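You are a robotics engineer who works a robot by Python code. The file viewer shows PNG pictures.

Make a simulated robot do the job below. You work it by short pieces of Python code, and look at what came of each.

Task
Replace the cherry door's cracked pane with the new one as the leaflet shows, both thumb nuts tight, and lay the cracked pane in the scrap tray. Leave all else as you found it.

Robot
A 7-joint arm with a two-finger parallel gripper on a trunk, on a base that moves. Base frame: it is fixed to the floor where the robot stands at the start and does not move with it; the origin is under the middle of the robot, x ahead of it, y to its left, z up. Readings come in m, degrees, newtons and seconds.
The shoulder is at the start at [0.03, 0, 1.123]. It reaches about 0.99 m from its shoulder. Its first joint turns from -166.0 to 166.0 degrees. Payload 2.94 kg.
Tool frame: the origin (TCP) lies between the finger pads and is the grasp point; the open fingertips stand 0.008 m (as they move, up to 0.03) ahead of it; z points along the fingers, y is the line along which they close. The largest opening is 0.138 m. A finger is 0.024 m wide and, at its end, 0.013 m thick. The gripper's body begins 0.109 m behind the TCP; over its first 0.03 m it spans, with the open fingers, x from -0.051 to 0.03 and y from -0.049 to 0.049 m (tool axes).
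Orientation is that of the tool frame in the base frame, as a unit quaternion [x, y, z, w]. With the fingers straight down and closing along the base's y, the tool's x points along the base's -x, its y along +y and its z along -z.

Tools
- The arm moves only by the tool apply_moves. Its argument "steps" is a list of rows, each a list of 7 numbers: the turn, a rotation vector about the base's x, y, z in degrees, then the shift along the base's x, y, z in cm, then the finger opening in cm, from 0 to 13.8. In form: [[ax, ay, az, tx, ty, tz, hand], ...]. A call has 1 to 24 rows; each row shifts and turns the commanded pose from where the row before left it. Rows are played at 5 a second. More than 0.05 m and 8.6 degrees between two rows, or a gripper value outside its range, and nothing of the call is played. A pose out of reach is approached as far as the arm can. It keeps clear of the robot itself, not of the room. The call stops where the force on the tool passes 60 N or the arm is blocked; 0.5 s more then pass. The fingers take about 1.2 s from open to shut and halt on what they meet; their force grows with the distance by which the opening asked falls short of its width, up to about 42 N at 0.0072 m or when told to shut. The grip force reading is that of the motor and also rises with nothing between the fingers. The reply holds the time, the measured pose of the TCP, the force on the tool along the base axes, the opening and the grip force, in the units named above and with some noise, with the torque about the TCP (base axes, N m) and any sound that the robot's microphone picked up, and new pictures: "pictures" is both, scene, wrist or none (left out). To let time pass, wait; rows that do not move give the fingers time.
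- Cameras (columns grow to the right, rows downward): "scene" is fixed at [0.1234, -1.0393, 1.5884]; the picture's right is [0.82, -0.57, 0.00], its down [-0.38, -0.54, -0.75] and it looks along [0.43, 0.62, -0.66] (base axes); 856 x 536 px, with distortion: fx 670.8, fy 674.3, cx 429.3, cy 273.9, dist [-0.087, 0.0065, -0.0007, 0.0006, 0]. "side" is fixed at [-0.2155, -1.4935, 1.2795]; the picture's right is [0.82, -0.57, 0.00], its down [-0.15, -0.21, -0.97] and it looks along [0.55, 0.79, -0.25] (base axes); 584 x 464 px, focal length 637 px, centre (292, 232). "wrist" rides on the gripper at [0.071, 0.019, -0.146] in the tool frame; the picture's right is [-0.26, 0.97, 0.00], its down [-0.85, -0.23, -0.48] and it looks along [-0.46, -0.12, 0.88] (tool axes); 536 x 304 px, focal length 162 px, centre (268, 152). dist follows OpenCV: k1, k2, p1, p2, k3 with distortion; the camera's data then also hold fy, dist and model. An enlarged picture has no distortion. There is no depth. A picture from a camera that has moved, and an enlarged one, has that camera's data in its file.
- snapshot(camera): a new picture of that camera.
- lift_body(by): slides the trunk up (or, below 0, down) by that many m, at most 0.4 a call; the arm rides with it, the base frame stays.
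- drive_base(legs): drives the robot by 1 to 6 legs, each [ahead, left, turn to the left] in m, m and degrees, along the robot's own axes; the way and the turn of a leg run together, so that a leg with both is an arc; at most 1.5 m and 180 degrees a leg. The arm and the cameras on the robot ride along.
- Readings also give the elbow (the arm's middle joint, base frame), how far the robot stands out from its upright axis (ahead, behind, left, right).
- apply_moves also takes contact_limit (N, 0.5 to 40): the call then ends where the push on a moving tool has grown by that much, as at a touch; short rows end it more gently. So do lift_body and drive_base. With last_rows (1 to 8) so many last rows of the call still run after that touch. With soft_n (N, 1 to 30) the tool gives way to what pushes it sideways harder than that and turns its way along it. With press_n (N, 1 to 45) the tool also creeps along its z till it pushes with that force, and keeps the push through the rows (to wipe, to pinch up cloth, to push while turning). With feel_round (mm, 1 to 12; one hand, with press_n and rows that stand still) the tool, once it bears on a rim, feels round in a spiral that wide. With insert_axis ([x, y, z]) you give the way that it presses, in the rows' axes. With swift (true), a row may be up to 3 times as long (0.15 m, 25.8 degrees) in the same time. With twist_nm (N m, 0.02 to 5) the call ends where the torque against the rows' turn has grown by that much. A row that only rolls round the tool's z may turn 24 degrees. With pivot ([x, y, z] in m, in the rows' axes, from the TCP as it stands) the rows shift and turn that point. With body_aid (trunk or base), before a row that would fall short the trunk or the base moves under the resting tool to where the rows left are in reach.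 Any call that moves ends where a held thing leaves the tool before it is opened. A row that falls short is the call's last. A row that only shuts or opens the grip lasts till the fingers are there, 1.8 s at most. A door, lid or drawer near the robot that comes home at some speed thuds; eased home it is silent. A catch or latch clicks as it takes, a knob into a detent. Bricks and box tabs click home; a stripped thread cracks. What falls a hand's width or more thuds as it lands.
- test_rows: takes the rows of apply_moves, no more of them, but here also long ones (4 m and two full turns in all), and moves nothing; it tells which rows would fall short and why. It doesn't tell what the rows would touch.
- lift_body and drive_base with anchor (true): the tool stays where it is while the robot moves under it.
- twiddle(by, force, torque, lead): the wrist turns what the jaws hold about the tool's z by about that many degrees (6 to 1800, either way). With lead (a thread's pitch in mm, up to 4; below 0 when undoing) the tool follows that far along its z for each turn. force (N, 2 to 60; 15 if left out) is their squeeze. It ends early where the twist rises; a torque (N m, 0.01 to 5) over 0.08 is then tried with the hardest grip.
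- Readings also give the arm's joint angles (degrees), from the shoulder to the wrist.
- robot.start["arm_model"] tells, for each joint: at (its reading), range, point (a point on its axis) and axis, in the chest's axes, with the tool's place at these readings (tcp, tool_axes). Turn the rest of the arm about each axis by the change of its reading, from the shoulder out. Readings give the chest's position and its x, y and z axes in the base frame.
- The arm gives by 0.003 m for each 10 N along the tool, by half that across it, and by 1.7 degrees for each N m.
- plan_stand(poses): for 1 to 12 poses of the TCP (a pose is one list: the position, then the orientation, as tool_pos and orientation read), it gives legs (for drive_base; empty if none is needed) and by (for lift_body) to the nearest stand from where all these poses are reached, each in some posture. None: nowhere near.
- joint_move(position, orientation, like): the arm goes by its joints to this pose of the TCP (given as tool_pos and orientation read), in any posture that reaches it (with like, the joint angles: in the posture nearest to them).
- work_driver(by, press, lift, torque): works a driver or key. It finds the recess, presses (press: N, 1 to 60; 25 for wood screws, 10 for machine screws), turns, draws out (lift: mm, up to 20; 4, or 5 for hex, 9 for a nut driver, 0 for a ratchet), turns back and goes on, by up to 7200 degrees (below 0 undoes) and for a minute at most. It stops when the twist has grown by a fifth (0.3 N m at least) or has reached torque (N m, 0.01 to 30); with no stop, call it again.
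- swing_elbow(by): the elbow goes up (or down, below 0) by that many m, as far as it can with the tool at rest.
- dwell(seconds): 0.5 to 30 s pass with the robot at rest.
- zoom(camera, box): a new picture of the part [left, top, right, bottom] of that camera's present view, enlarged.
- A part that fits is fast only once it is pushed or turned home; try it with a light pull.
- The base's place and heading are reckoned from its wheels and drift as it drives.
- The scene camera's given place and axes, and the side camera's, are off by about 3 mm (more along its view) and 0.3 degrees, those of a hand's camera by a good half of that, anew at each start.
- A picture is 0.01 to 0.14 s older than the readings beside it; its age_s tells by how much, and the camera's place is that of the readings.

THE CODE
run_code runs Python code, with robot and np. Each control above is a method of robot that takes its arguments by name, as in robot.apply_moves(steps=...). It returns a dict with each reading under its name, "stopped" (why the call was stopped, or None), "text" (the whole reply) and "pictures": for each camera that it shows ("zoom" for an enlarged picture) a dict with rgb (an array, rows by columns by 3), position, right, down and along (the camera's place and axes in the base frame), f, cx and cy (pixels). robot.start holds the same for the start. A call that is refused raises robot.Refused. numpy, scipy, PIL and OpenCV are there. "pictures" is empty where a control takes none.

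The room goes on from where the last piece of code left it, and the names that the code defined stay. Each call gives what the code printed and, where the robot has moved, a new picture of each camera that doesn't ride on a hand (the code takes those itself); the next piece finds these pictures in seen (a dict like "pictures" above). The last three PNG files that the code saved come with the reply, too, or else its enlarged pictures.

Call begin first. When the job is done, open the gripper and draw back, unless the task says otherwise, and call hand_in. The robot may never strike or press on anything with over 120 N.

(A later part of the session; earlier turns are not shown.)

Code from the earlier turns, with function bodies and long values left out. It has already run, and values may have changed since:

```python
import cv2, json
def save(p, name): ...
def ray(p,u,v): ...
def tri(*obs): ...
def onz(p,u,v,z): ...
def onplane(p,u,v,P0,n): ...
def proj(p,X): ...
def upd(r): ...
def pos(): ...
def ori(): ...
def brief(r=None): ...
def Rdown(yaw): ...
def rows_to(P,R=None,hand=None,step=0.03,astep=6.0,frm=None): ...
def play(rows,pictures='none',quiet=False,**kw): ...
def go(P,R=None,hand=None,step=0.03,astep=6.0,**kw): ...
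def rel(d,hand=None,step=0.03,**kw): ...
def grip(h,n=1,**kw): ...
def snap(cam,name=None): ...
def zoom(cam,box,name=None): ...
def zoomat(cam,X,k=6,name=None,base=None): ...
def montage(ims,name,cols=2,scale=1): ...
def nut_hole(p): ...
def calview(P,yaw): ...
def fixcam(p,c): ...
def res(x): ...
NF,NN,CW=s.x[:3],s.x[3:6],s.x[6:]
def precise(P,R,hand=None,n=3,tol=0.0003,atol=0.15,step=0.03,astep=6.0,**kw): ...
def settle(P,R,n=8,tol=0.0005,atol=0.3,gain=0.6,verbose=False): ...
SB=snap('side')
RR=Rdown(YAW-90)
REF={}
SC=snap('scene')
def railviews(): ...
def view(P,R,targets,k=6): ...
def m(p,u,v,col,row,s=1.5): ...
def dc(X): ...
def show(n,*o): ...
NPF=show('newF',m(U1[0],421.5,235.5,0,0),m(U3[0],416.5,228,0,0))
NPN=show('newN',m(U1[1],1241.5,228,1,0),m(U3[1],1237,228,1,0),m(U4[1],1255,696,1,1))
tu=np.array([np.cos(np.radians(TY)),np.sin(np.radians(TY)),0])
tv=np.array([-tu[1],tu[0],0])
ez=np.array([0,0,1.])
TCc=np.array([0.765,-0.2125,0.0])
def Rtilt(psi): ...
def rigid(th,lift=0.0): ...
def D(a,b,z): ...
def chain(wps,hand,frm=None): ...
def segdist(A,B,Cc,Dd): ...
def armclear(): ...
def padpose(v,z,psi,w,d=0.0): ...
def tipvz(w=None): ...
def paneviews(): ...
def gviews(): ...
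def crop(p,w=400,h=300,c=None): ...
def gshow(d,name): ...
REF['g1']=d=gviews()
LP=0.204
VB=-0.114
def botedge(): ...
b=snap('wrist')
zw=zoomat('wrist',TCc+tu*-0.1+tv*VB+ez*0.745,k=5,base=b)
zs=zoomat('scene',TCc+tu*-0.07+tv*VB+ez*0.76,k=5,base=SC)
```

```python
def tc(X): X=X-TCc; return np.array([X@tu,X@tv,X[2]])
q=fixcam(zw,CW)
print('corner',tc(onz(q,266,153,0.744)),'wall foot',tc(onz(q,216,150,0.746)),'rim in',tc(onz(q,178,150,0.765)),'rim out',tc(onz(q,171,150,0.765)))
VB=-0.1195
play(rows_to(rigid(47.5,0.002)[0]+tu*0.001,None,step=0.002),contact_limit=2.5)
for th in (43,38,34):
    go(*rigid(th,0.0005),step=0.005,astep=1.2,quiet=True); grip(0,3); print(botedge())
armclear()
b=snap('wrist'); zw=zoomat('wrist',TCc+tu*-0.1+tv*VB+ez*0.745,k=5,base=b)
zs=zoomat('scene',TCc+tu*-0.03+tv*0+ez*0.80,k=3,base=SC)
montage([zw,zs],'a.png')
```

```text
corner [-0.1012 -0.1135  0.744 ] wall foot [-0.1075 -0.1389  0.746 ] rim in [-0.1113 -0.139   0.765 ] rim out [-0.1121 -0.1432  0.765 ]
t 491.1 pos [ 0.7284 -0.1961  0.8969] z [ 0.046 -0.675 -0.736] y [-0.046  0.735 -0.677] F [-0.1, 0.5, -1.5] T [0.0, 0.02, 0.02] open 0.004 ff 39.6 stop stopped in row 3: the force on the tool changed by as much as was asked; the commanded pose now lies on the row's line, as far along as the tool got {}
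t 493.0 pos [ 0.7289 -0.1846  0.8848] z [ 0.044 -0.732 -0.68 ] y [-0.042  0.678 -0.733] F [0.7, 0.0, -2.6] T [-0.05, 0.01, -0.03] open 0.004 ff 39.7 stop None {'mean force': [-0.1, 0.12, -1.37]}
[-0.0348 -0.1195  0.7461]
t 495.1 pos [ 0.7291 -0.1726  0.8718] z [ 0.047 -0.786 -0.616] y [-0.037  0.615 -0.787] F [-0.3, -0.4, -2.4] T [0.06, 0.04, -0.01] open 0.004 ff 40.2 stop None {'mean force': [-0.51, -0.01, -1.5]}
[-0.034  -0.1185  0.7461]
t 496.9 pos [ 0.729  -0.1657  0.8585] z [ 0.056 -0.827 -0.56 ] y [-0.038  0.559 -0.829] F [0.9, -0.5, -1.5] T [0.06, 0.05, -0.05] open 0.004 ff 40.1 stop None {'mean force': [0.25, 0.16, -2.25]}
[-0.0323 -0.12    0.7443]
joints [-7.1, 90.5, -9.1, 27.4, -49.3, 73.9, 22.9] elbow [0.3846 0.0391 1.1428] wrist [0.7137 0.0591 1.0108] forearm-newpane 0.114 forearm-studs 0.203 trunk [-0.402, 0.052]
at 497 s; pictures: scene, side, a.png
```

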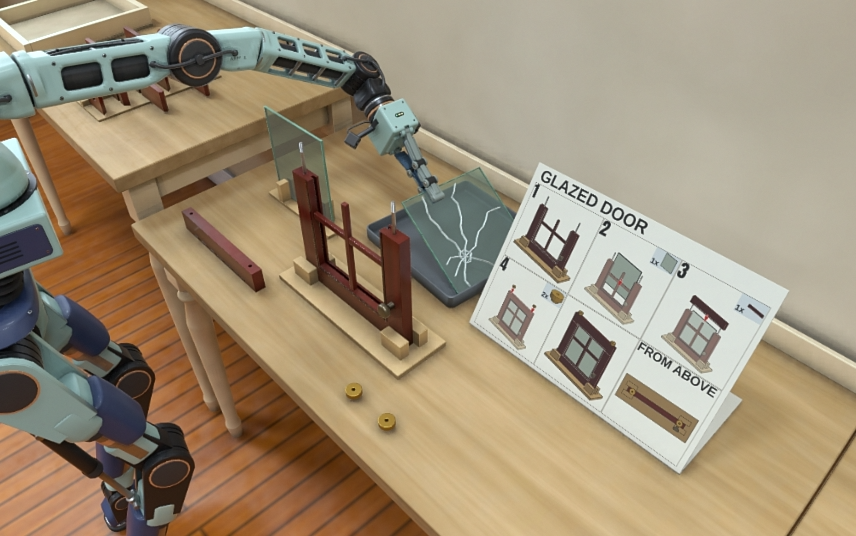

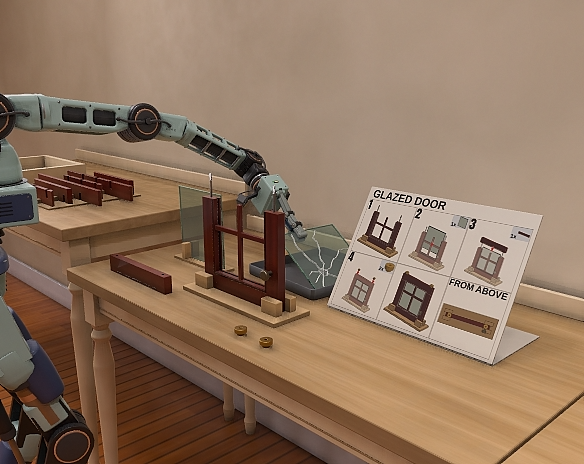

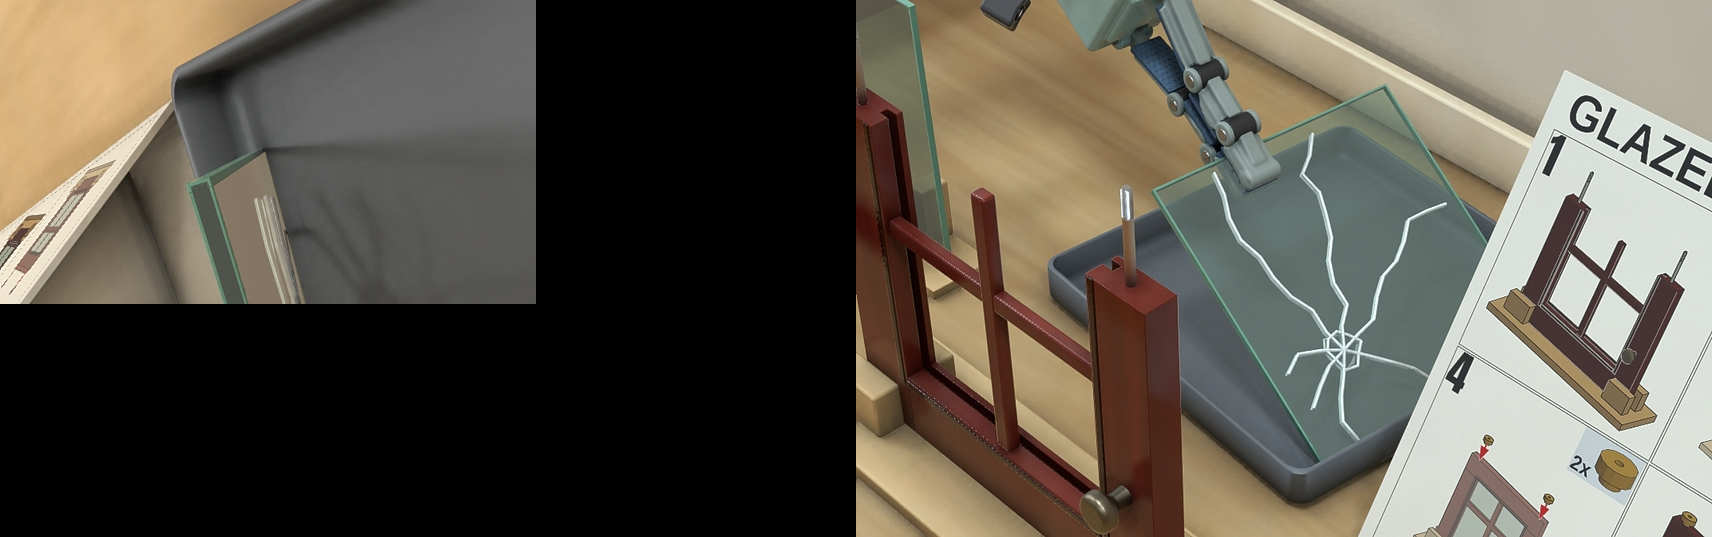

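```python
for h in (0.8,1.3,1.9,2.5,3.2,4.0): grip(h,1,quiet=True)
grip(4.0,3); print(tipvz())
def trayviews(name='a.png'):
    b=snap('wrist'); zw=zoom('wrist',[180,70,360,200])
    zs=zoomat('scene',TCc+tu*-0.03+tv*0.03+ez*0.79,k=3.5,base=SC)
    zi=zoomat('side',TCc+tu*-0.03+tv*0.03+ez*0.79,k=5,base=SB)
    montage([zs,zi,zw,b],name); return b,zw
b,zw=trayviews()
```

```text
t 501.6 pos [ 0.7294 -0.1649  0.8577] z [ 0.051 -0.823 -0.565] y [-0.041  0.564 -0.825] F [0.7, 0.8, -2.5] T [0.02, 0.02, 0.0] open 0.0404 ff 0.2 stop None {'mean force': [0.09, 0.53, -1.66]}
[-0.0326  0.0361  0.8238]
at 502 s; pictures: scene, side, a.png
```

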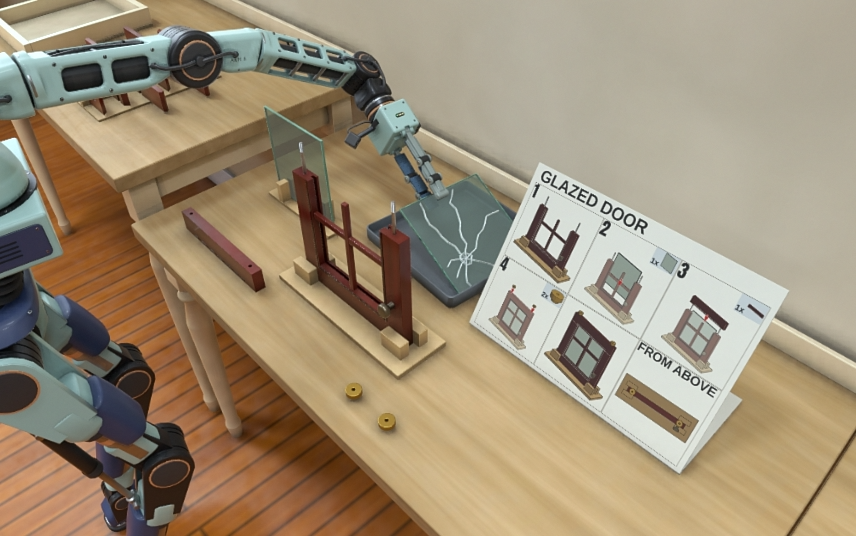

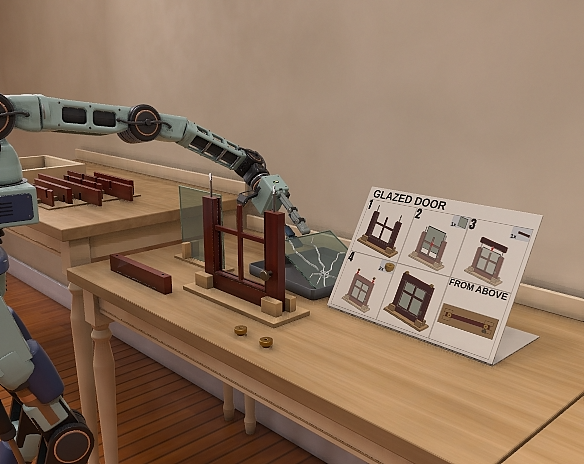

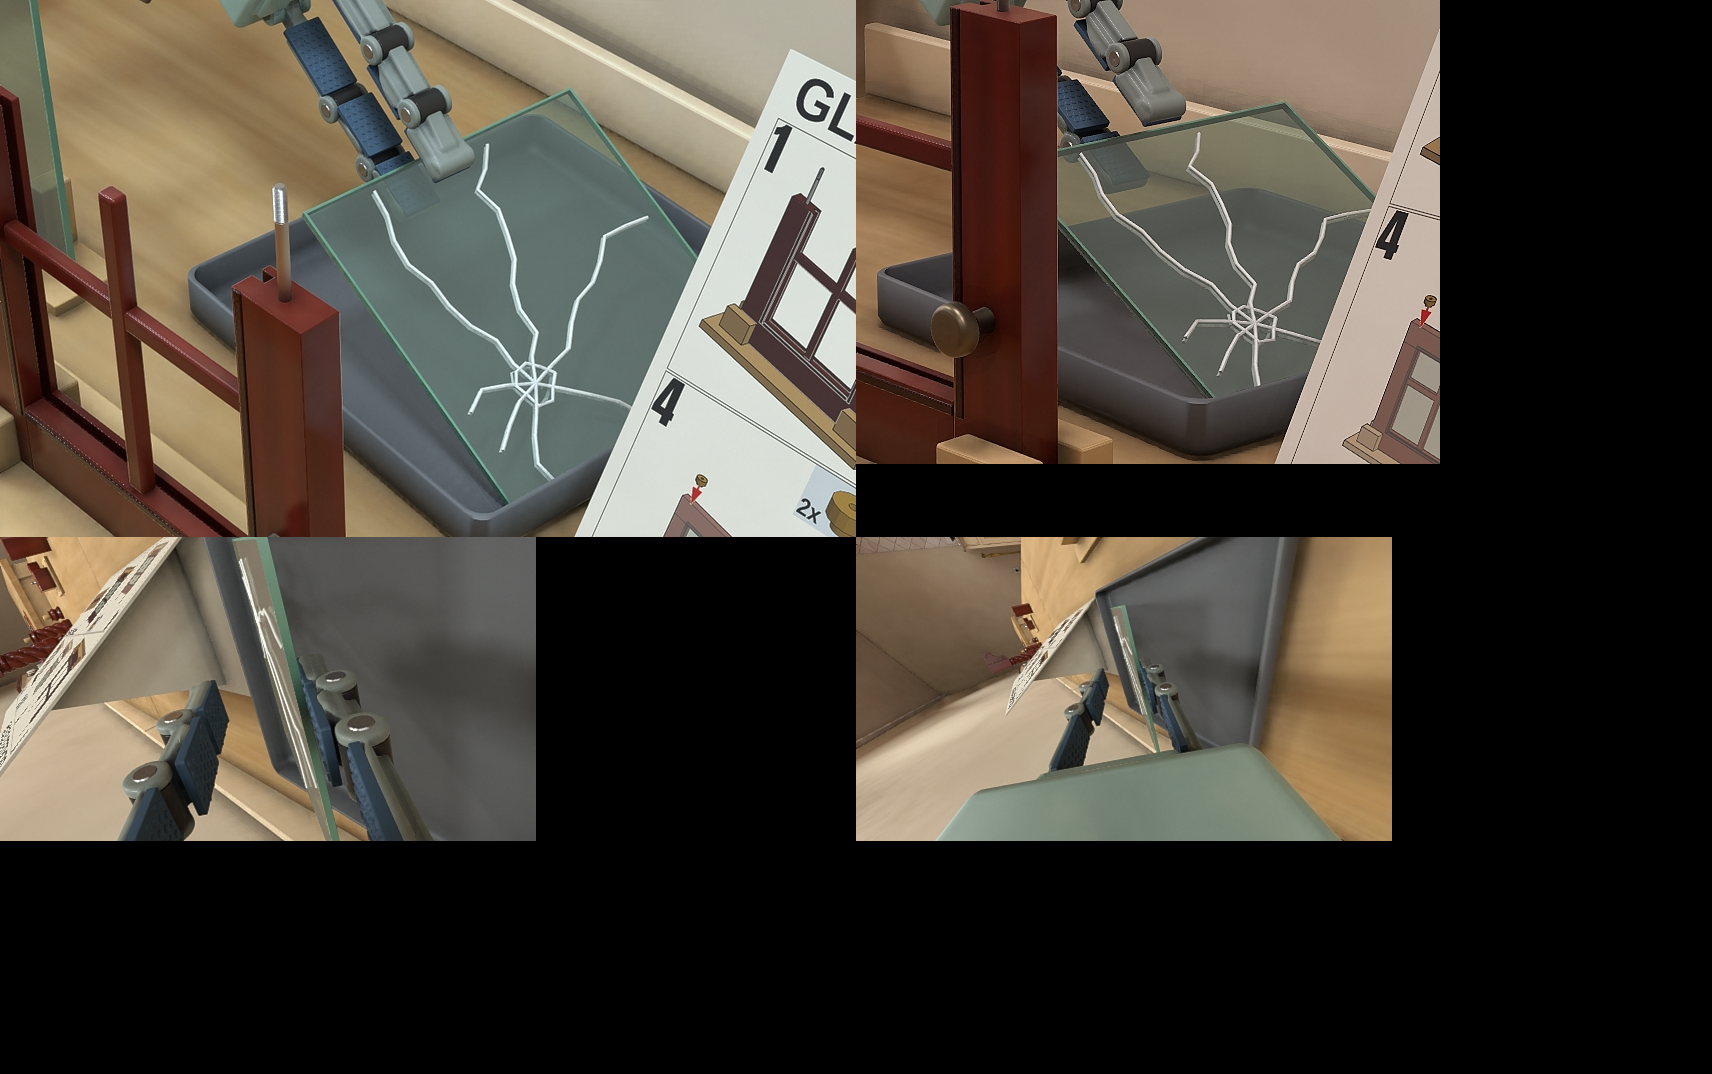

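```python
q=fixcam(b,CW)
for uv in ((409,113),(414,113),(430,20)): print(tc(onz(q,*uv,0.765)))
HV,HZ=-0.119,0.743
def arcpose(th,psi,d,w=0.0404):
    t=np.radians(th); return padpose(HV+LP*np.cos(t),HZ+LP*np.sin(t),psi,w,d)
def arcmove(th0,th1,ps0,ps1,d0,d1,n,**kw):
    wps=[arcpose(th0+(th1-th0)*s,ps0+(ps1-ps0)*s,d0+(d1-d0)*s) for s in np.linspace(0,1,n+1)[1:]]
    rows=chain(wps,4.0); print(np.array(rows[0]),np.array(rows[1]))
    return play(rows,**kw)
arcmove(28.5,18,34.4,43,0.029,0.028,14); grip(4.0,3); print(tipvz()); armclear()
b,zw=trayviews()
```

```text
[-0.041   0.1305  0.765 ]
[-0.0413  0.1338  0.765 ]
[-0.1025  0.1343  0.765 ]
[ 0.6141 -0.2459 -0.0385 -0.1635  0.1333 -0.2269  4.    ] [ 0.613   0.0396  0.     -0.0071  0.1097 -0.2441  4.    ]
t 505.0 pos [ 0.7245 -0.1538  0.8225] z [ 0.054 -0.73  -0.681] y [-0.04   0.68  -0.732] F [0.9, 0.1, -1.8] T [0.01, 0.02, 0.01] open 0.0404 ff 1.5 stop None {}
t 505.6 pos [ 0.7245 -0.1538  0.8226] z [ 0.055 -0.73  -0.681] y [-0.041  0.68  -0.732] F [0.2, 0.5, -1.9] T [0.03, 0.01, 0.02] open 0.0404 ff 1.2 stop None {'mean force': [0.53, 0.67, -1.87]}
[-0.0363  0.0526  0.787 ]
joints [-5.2, 89.2, -5.2, 30.6, -45.6, 68.8, 21.9] elbow [0.3892 0.0303 1.1508] wrist [0.7095 0.0449 1.0078] forearm-newpane 0.114 forearm-studs 0.195 trunk [-0.402, 0.052]
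at 506 s; pictures: scene, side, a.png
```

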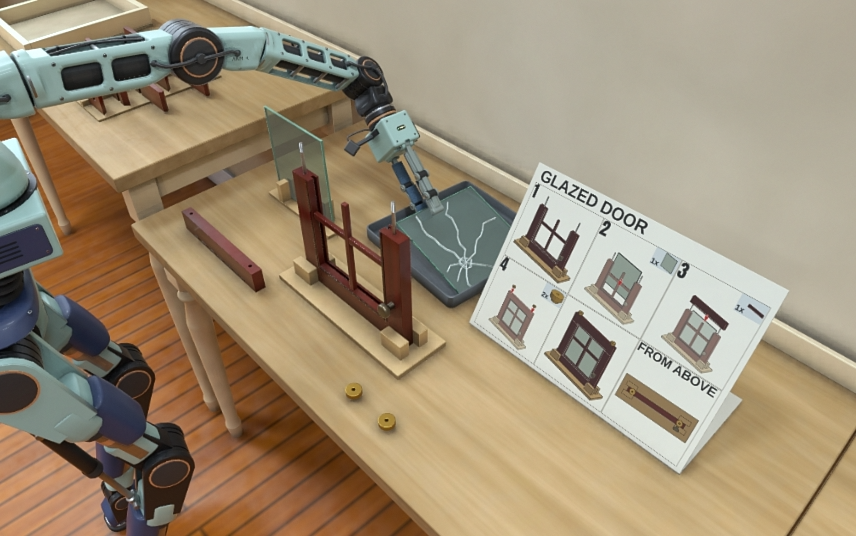

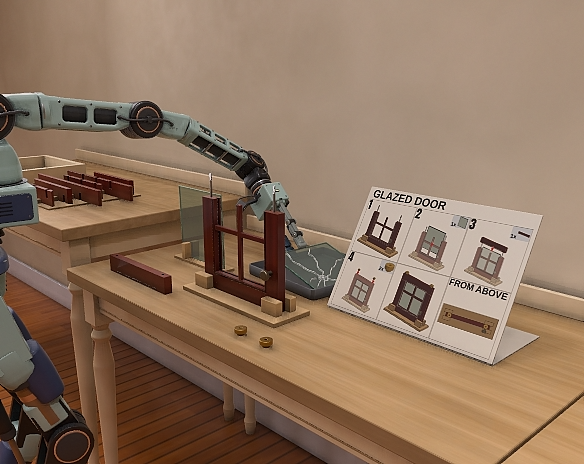

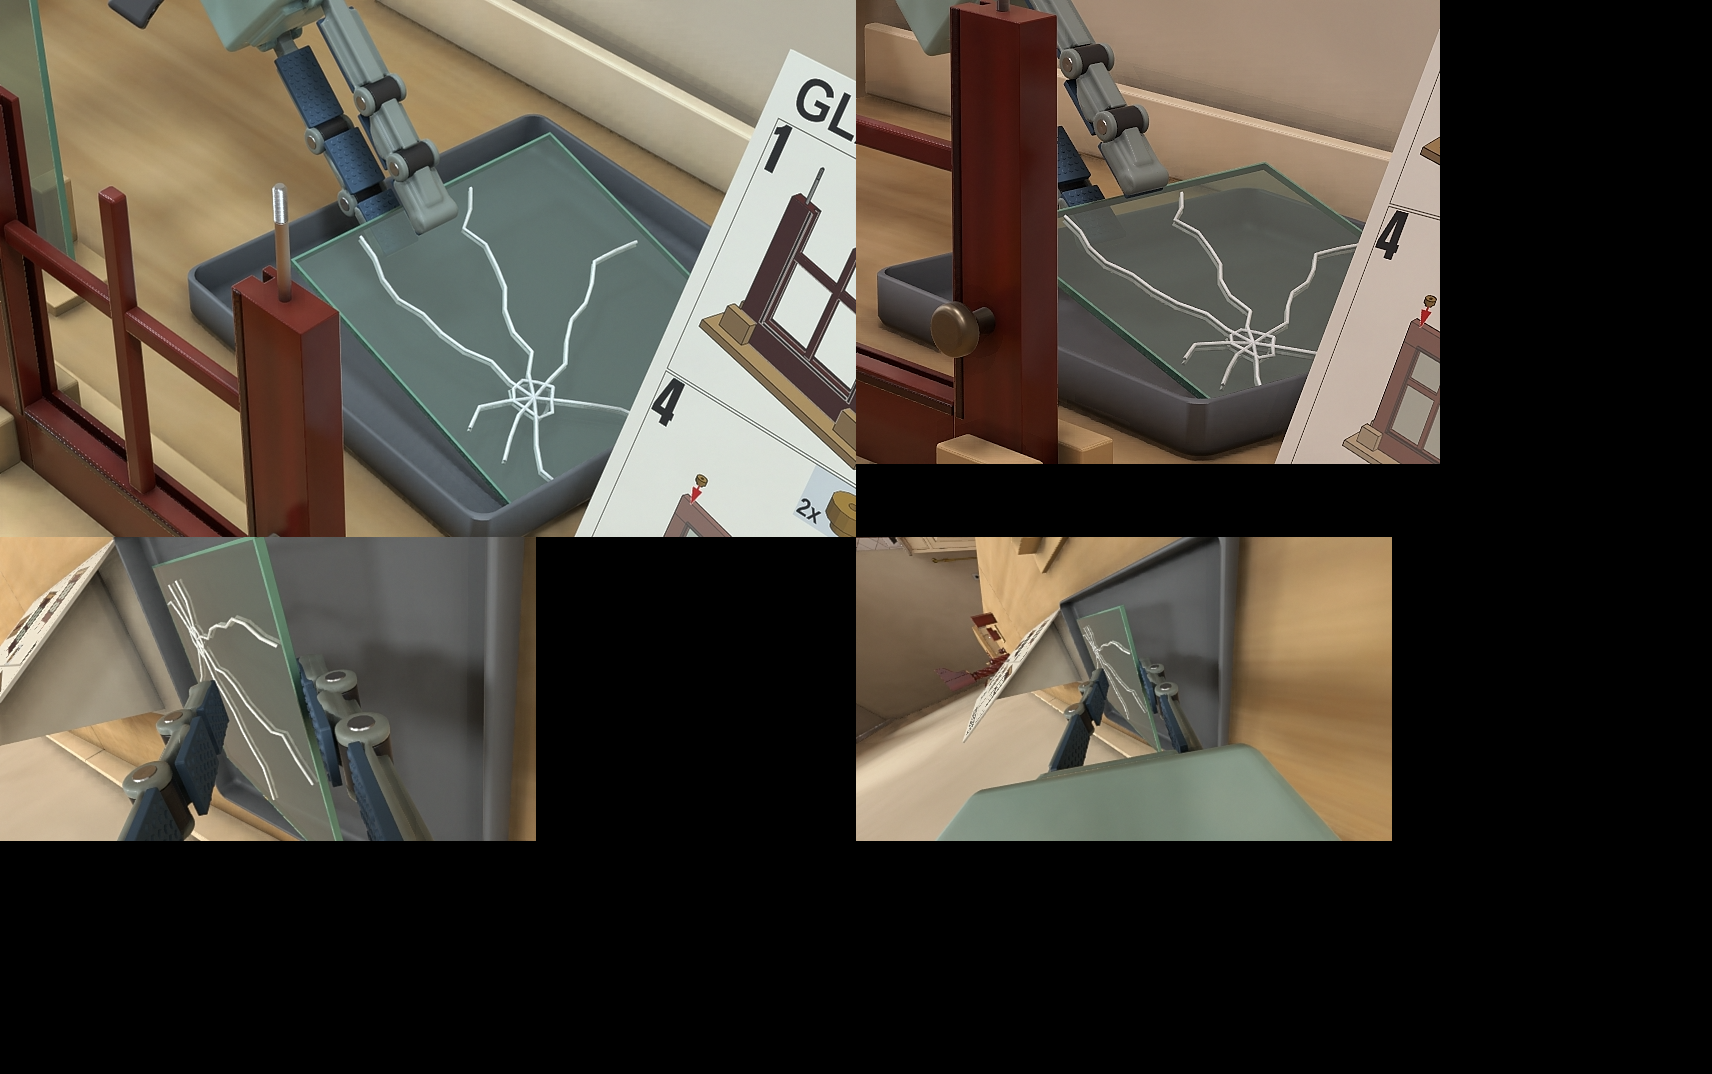

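```python
arcmove(18,8.3,43,50,0.028,0.024,14); grip(4.0,3); print(tipvz()); armclear()
b,zw=trayviews()
```

```text
[ 0.5603  0.4513 -0.2295  0.2449  0.2852 -0.2341  4.    ] [ 0.499   0.0323  0.     -0.005   0.0779 -0.2265  4.    ]
t 508.7 pos [ 0.7269 -0.1428  0.7918] z [ 0.041 -0.643 -0.765] y [-0.047  0.763 -0.645] F [0.2, 0.9, -1.8] T [0.01, 0.01, -0.02] open 0.0404 ff 0.9 stop None {}
t 509.4 pos [ 0.727  -0.1429  0.792 ] z [ 0.041 -0.642 -0.766] y [-0.047  0.764 -0.643] F [-0.6, 1.2, -2.2] T [0.02, 0.03, 0.03] open 0.0404 ff 1.1 stop None {'mean force': [0.08, 0.63, -2.01]}
[-0.0334  0.0678  0.7557]
joints [-2.9, 95.0, -1.3, 19.9, -41.6, 70.5, 15.9] elbow [0.3869 0.0141 1.1174] wrist [0.716  0.0317 1.0003] forearm-newpane 0.100 forearm-studs 0.173 trunk [-0.402, 0.052]
at 509 s; pictures: scene, side, a.png
```

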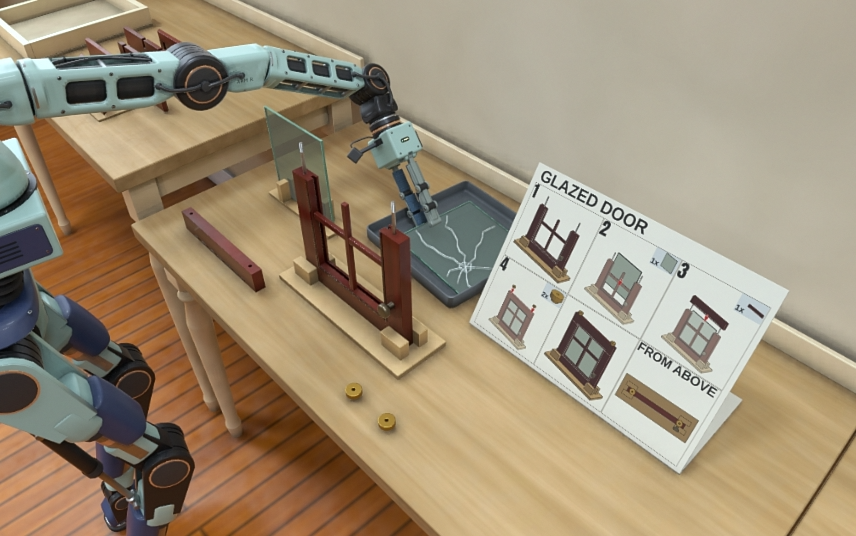

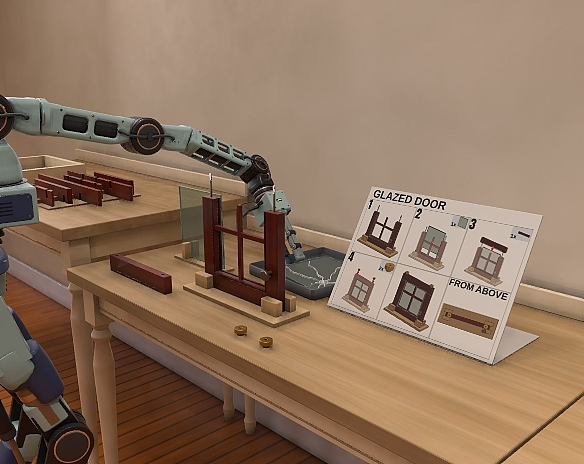

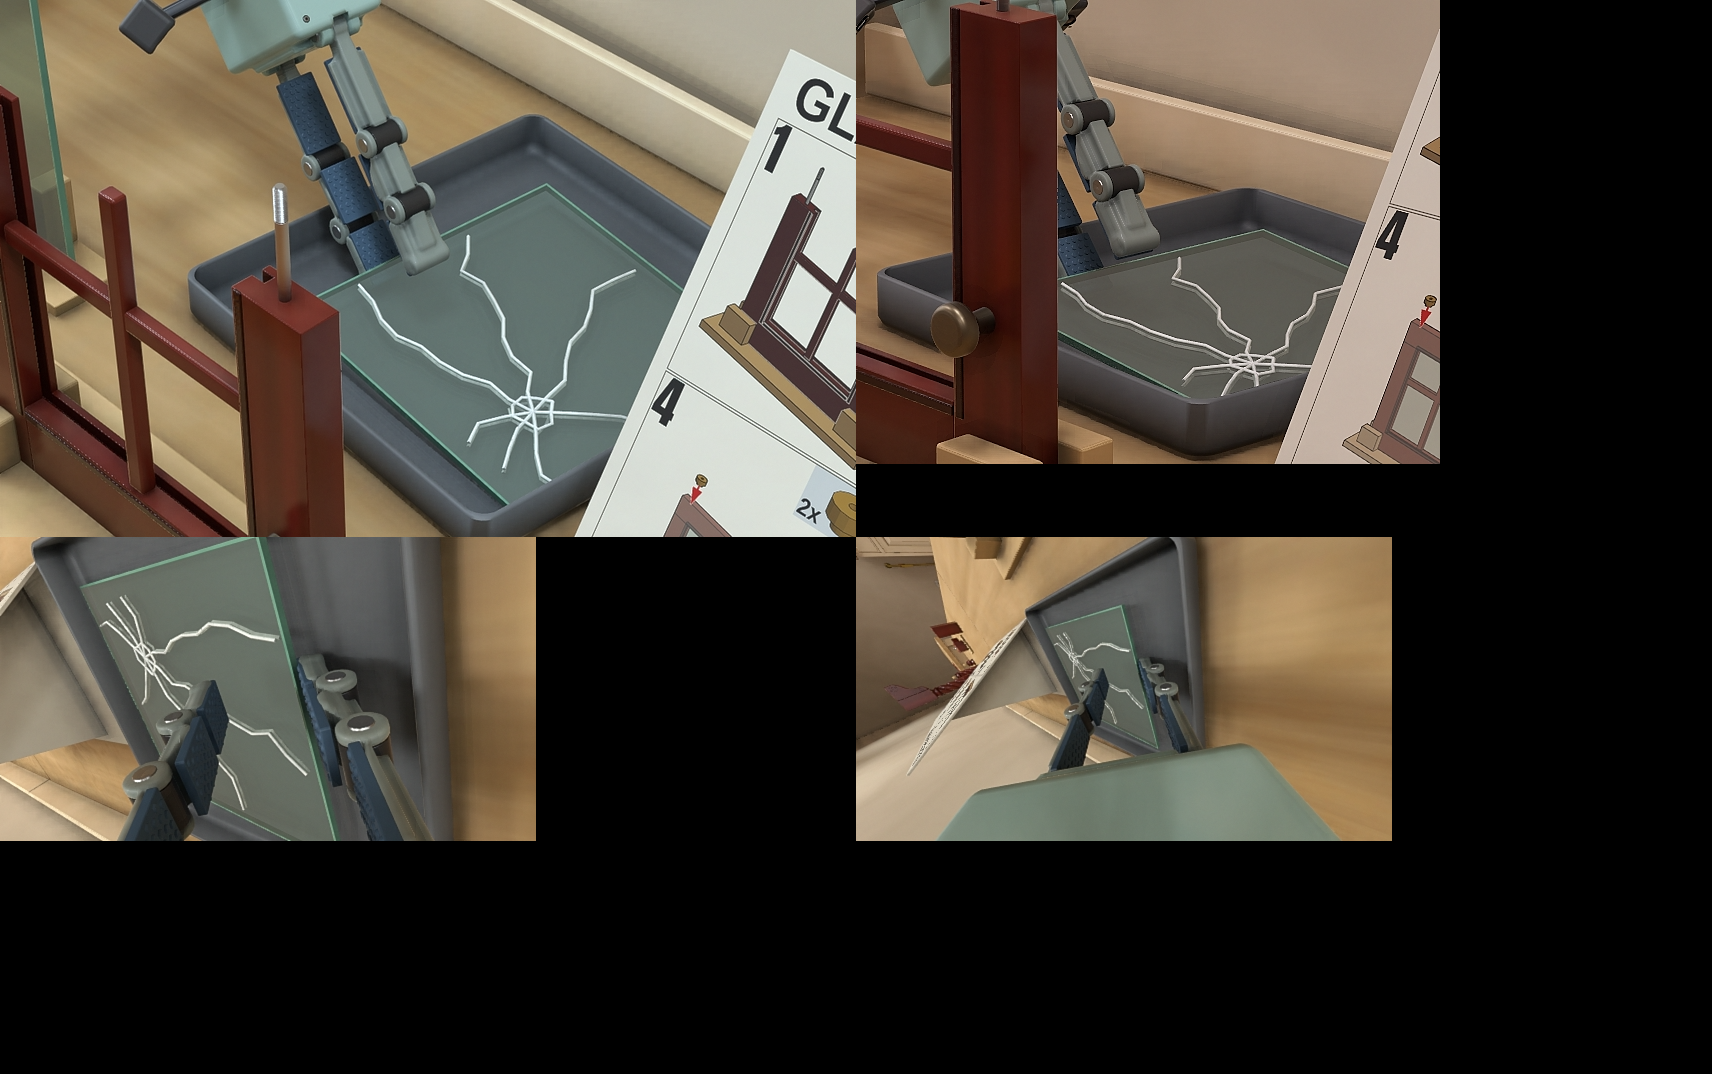

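```python
r=play(rows_to(*padpose(0.089,0.7525,55,0.0404),step=0.0012)); print(r['text']); grip(4.0,3); print(tipvz()); armclear()
b,zw=trayviews()
```

```text
t 513.0 pos [ 0.7267 -0.1249  0.7884] z [ 0.036 -0.57  -0.821] y [-0.054  0.819 -0.571] F [0.9, -0.4, -0.5] T [-0.01, -0.01, 0.0] open 0.0401 ff 0.1 stop None {}
t: 513.0
tool_pos: [0.7267, -0.1249, 0.7884]
orientation: [-0.031, 0.954, -0.299, 0.009]
force: [0.9, -0.4, -0.5]
torque: [-0.01, -0.01, 0.0]
opening: 0.0401
finger_force: 0.1
joint angles: [-2.3, 91.2, 1.1, 25.6, -39.4, 67.8, 15.6]
elbow: [0.3914, 0.013, 1.1385]
joints allow a turn about the tool's z of: [160.0, -190.0]
trunk travel left (down, up): [-0.402, 0.052]
robot x, y, heading: [-0.0014, -0.0005, -0.2]
stands out: [0.774, 0.283, 0.283, 0.283]
chest position: [-0.0003, 0.0004, 1.1812]
chest axes: [[1.0, 0.0, -0.0001], [0.0, 1.0, -0.0001], [0.0001, 0.0001, 1.0]]
t 513.7 pos [ 0.7265 -0.125   0.7883] z [ 0.035 -0.572 -0.82 ] y [-0.052  0.818 -0.573] F [-0.3, 0.6, 0.0] T [0.0, -0.02, 0.03] open 0.0401 ff 0.6 stop None {'mean force': [-0.05, 0.08, 0.09]}
[-0.0328  0.0888  0.7518]
joints [-2.3, 91.2, 1.1, 25.6, -39.4, 67.8, 15.6] elbow [0.3893 0.0165 1.1398] wrist [0.7169 0.0305 1.0113] forearm-newpane 0.114 forearm-studs 0.180 trunk [-0.402, 0.052]
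at 514 s; pictures: scene, side, a.png
```

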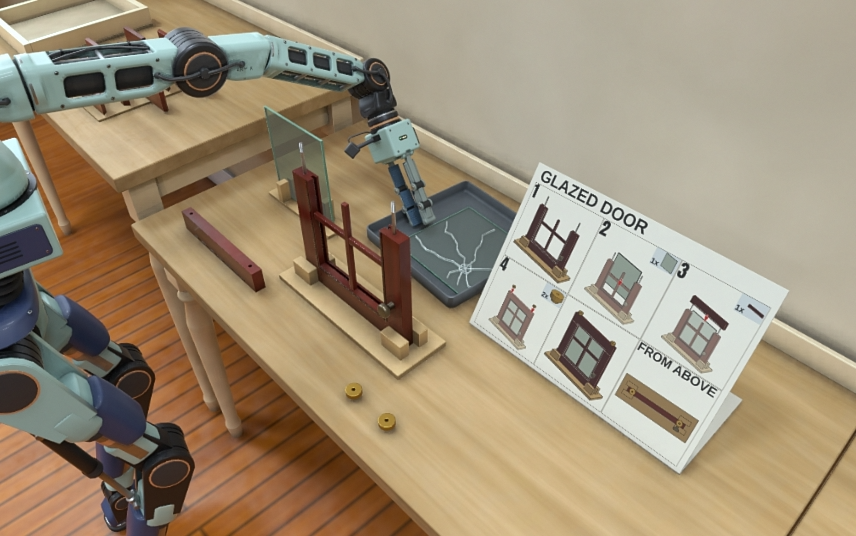

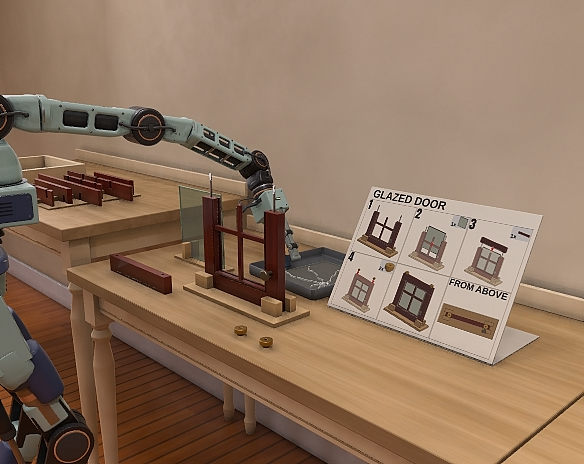

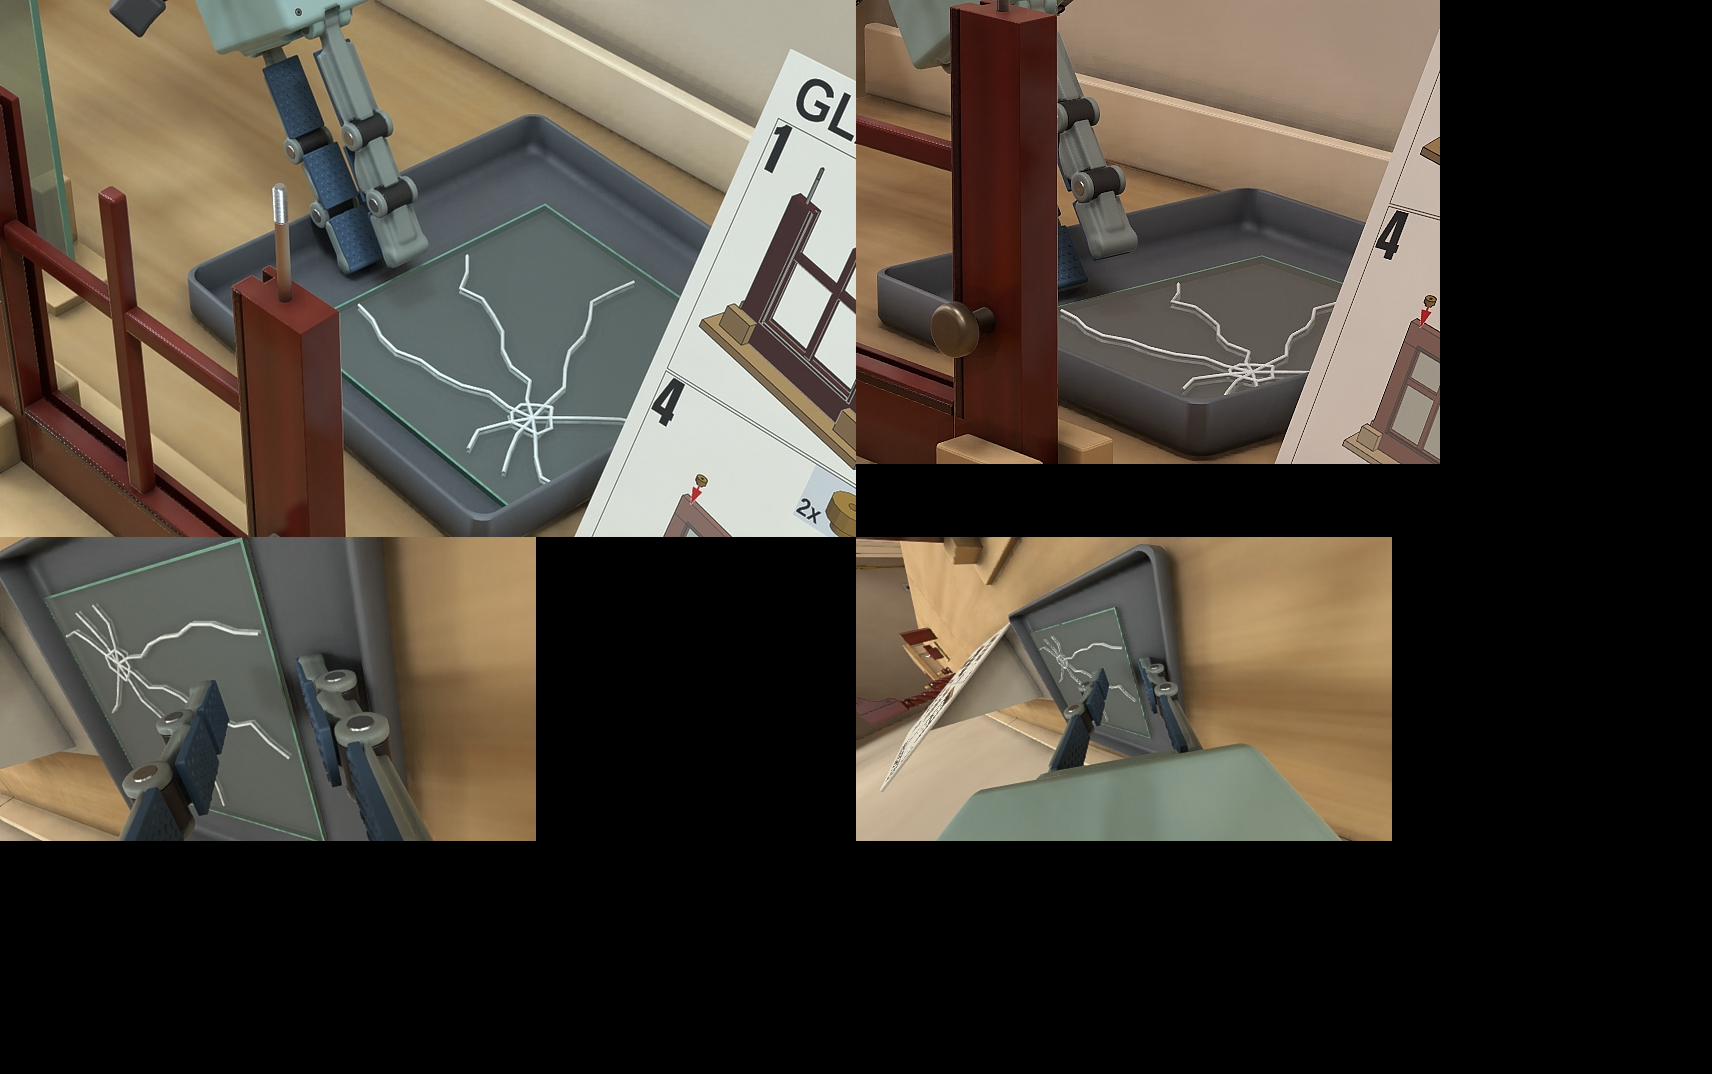

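```python
rel([0,0,0.12],step=0.015)
go([0.68,-0.12,1.08],Rtilt(75),hand=2.5)
NA=0.3092+0.0275; NB=0.1049
go(D(NA,NB,1.06),RR); armclear()
go(D(NA,NB,0.995),RR,step=0.02); settle(D(NA,NB,0.995),RR,n=6,tol=0.0007,atol=0.3); print(dc(pos()))
b=snap('wrist','w.png')
z1=fixcam(zoomat('wrist',NPF,k=6,base=b),CW); z2=fixcam(zoomat('wrist',NPN,k=6,base=b),CW)
ims=[]
for z,X in ((z1,NPF),(z2,NPN)):
    im=z['rgb'].copy(); u,v=proj(z,X); print(u,v); cv2.drawMarker(im,(int(round(u)),int(round(v))),(0,0,255),cv2.MARKER_CROSS,14,1); ims.append(im)
montage(ims,'a.png',scale=1.5)
```

```text
t 515.8 pos [ 0.725  -0.1247  0.9098] z [ 0.036 -0.572 -0.82 ] y [-0.054  0.818 -0.573] F [-0.8, -0.1, 0.3] T [-0.03, -0.02, -0.01] open 0.0401 ff 0.1 stop None {}
t 517.4 pos [ 0.6824 -0.1204  1.0801] z [ 0.021 -0.257 -0.966] y [-0.066  0.964 -0.258] F [0.8, 1.2, 0.4] T [-0.01, 0.02, 0.01] open 0.0251 ff 0.0 stop None {}
t 520.8 pos [0.557  0.0913 1.0592] z [ 0.003  0.003 -1.   ] y [0.989 0.147 0.003] F [0.5, -0.3, 0.9] T [0.03, -0.01, 0.01] open 0.0251 ff 0.0 stop None {}
joints [-6.3, 30.7, 4.9, 88.9, -2.8, 60.4, 93.3] elbow [0.2411 0.0287 1.4738] wrist [0.5563 0.0905 1.3312] forearm-newpane 0.383 forearm-studs 0.387 trunk [-0.402, 0.052]
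t 522.1 pos [0.5581 0.0907 0.9946] z [-0.003 -0.    -1.   ] y [ 0.989  0.15  -0.003] F [-0.4, 0.4, -0.3] T [-0.01, -0.03, -0.02] open 0.0251 ff 0.1 stop None {}
t 525.0 pos [0.5566 0.091  0.9954] z [-0.002  0.001 -1.   ] y [ 0.989  0.15  -0.001] F [0.0, -0.6, 0.5] T [0.01, -0.03, -0.03] open 0.0251 ff 0.1 stop None {}
[337.3541 104.2662 995.4   ]
263.2839153298562 158.67719456913068
264.5848475208845 155.21958926063567
at 525 s; pictures: scene, side, w.png, a.png
```

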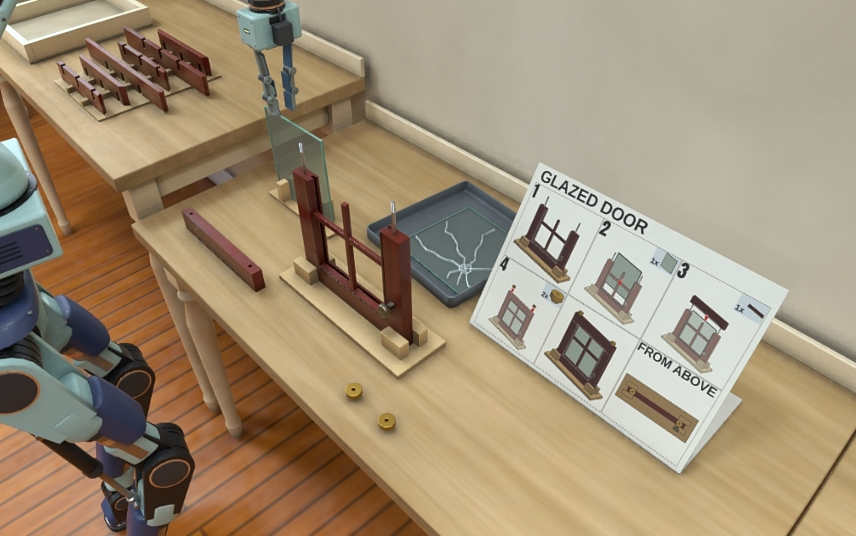

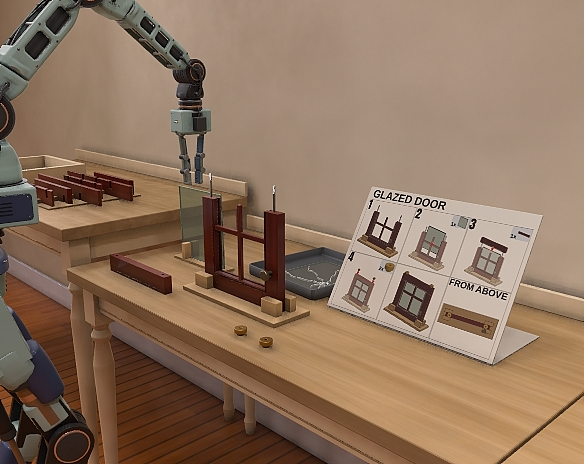

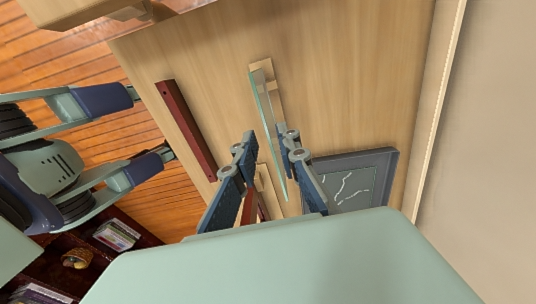

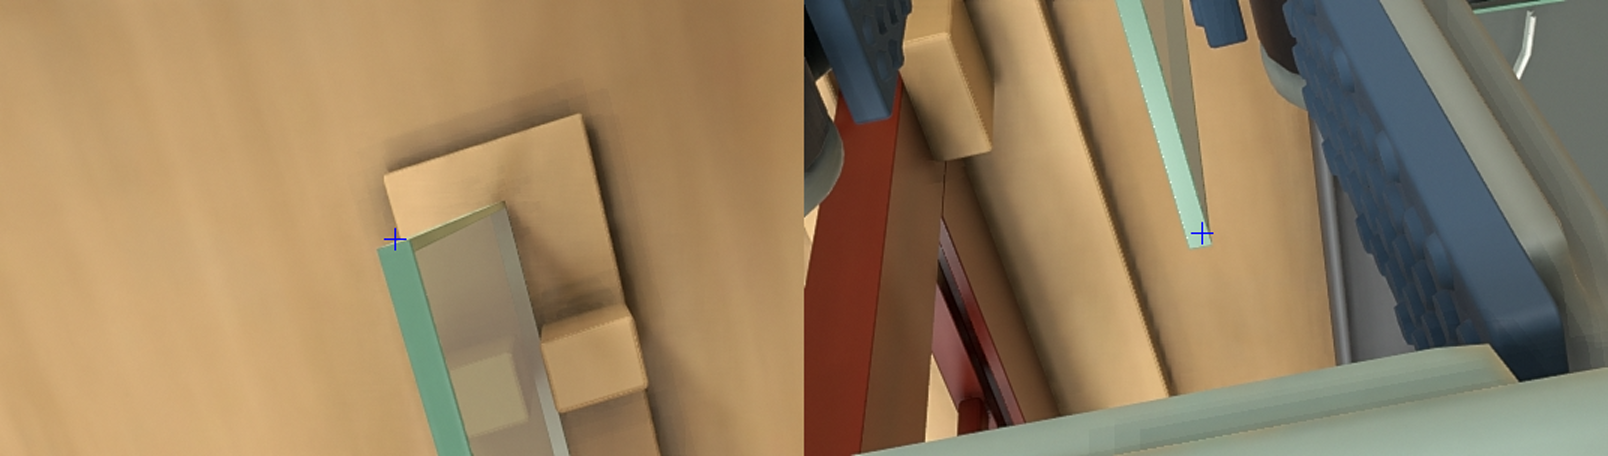

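```python
NA=0.3088+0.0275; NB=0.1055
go(D(NA,NB,0.952),None,step=0.008,contact_limit=4); settle(D(NA,NB,0.950),RR,n=8,tol=0.0007,atol=0.3); print(dc(pos()))
grip(1.2,1,quiet=True); grip(0.8,1); grip(0,1); grip(0,4); print(dc(pos()))
def cornerF():
    return zoom('wrist',[205,45,295,96])
zc=cornerF()
z1=zoomat('side',pos(),k=6,base=SB)
montage([zc,z1],'a.png',scale=1.3)
```

```text
t 527.1 pos [0.5577 0.0899 0.9521] z [-0.003 -0.    -1.   ] y [ 0.989  0.15  -0.003] F [-1.2, -0.8, -0.6] T [0.0, 0.0, -0.01] open 0.0251 ff 0.2 stop None {}
t 529.6 pos [0.5582 0.0902 0.9502] z [-0.003 -0.    -1.   ] y [ 0.989  0.15  -0.003] F [0.4, 0.2, 0.2] T [0.01, -0.01, 0.01] open 0.0251 ff 0.2 stop None {}
[336.3213 105.7268 950.2   ]
t 530.8 pos [0.5581 0.0901 0.9502] z [-0.002  0.001 -1.   ] y [ 0.989  0.15  -0.001] F [0.9, 0.7, -0.3] T [-0.01, -0.04, -0.01] open 0.0088 ff 0.1 stop None {'mean force': [-0.26, -0.2, -0.04]}
t 531.6 pos [0.5585 0.0902 0.9502] z [ 0.004  0.002 -1.   ] y [0.989 0.15  0.004] F [1.0, -0.2, -0.1] T [0.02, -0.08, 0.01] open 0.004 ff 40.3 stop None {'mean force': [0.05, 0.24, 0.38]}
t 532.5 pos [0.5584 0.0902 0.9502] z [ 0.004  0.002 -1.   ] y [0.989 0.15  0.004] F [0.8, 0.4, -1.5] T [0.04, -0.14, 0.04] open 0.004 ff 40.4 stop None {'mean force': [0.28, -0.04, -0.29]}
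[336.291  105.9245 950.2   ]
at 533 s; pictures: scene, side, a.png
```

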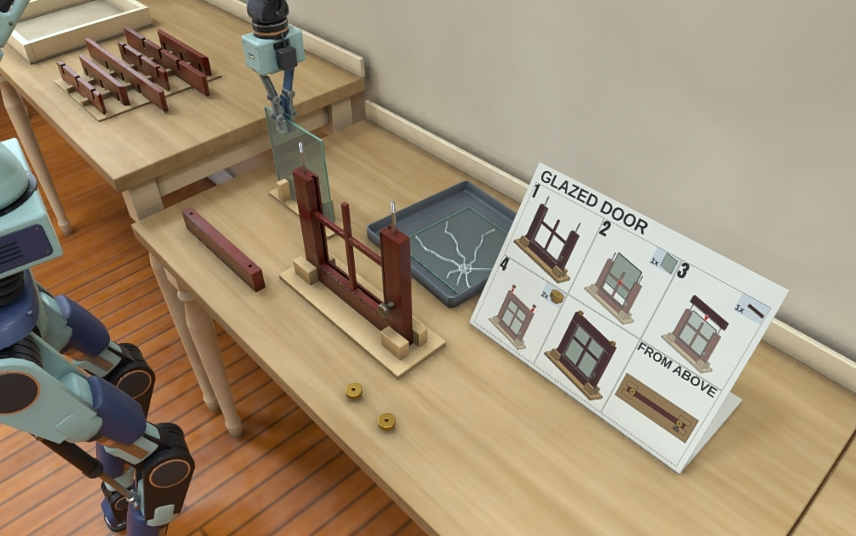

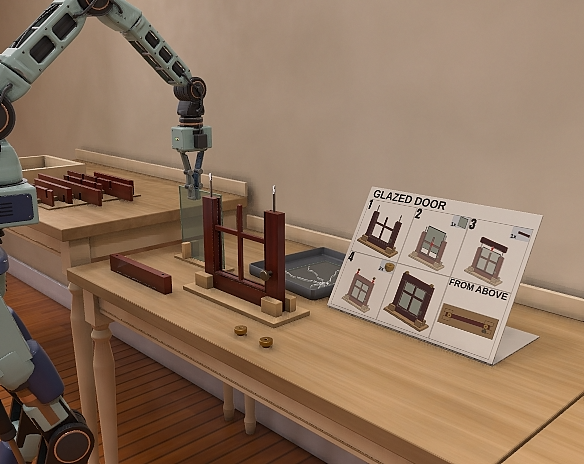

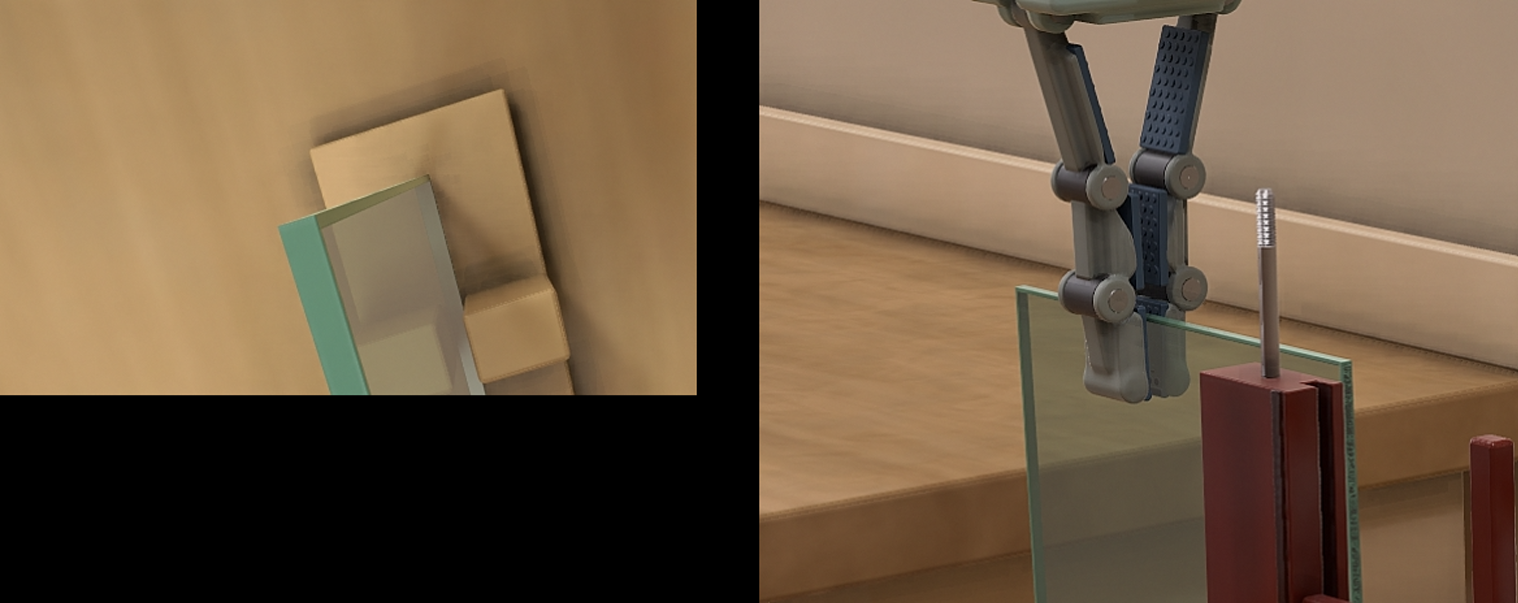

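```python
r=play([[0,0,0,0,0,0.4,0]]*16,contact_limit=8); grip(0,2)
zc1=cornerF()
go(D(NA,NB,1.255),RR,step=0.02); armclear()
go(D(0.0275,0.0036,1.255),RR,step=0.02)
go(D(0.0275,0.0036,1.20),RR,step=0.008,contact_limit=3); settle(D(0.0275,0.0036,1.19),RR,n=8,tol=0.0007,atol=0.25); print(dc(pos()))
d=gviews(); gshow(d,'a.png'); zc2=cornerF()
montage([zc1,zc2],'b.png')
```

```text
t 536.2 pos [0.5587 0.0896 1.0139] z [-0.006 -0.    -1.   ] y [ 0.989  0.151 -0.006] F [-0.4, 0.9, -4.2] T [0.11, 0.02, 0.0] open 0.004 ff 40.2 stop None {}
t 536.7 pos [0.5585 0.0896 1.0139] z [-0.006 -0.    -1.   ] y [ 0.989  0.151 -0.006] F [-0.3, 0.1, -3.9] T [0.1, 0.02, 0.0] open 0.004 ff 40.1 stop None {'mean force': [0.12, 0.44, -3.89]}
t 539.8 pos [0.5567 0.0908 1.254 ] z [-0.006 -0.    -1.   ] y [ 0.989  0.151 -0.006] F [-0.4, 0.2, -4.2] T [0.12, 0.05, -0.01] open 0.004 ff 39.9 stop None {}
joints [-6.9, 25.7, 4.6, 64.1, -2.0, 90.7, 92.3] elbow [0.2174 0.0259 1.4923] wrist [0.5582 0.0909 1.526 ] forearm-newpane 0.575 forearm-studs 0.528 trunk [-0.402, 0.052]
t 543.7 pos [ 0.5056 -0.2319  1.2574] z [ 0.005  0.003 -1.   ] y [0.988 0.155 0.006] F [0.3, -0.4, -4.8] T [0.08, 0.04, 0.01] open 0.004 ff 40.0 stop None {}
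t 546.5 pos [ 0.5048 -0.2301  1.1986] z [-0.001 -0.004 -1.   ] y [ 0.989  0.145 -0.002] F [0.6, 0.4, -4.2] T [0.1, 0.01, 0.02] open 0.004 ff 39.8 stop None {}
t 549.2 pos [ 0.5034 -0.2308  1.1902] z [ 0.  0. -1.] y [0.988 0.152 0.   ] F [0.3, 0.2, -3.8] T [0.14, 0.04, -0.04] open 0.004 ff 39.7 stop None {}
[  27.3038    3.0026 1190.2   ]
at 549 s; pictures: scene, side, a.png, b.png
```

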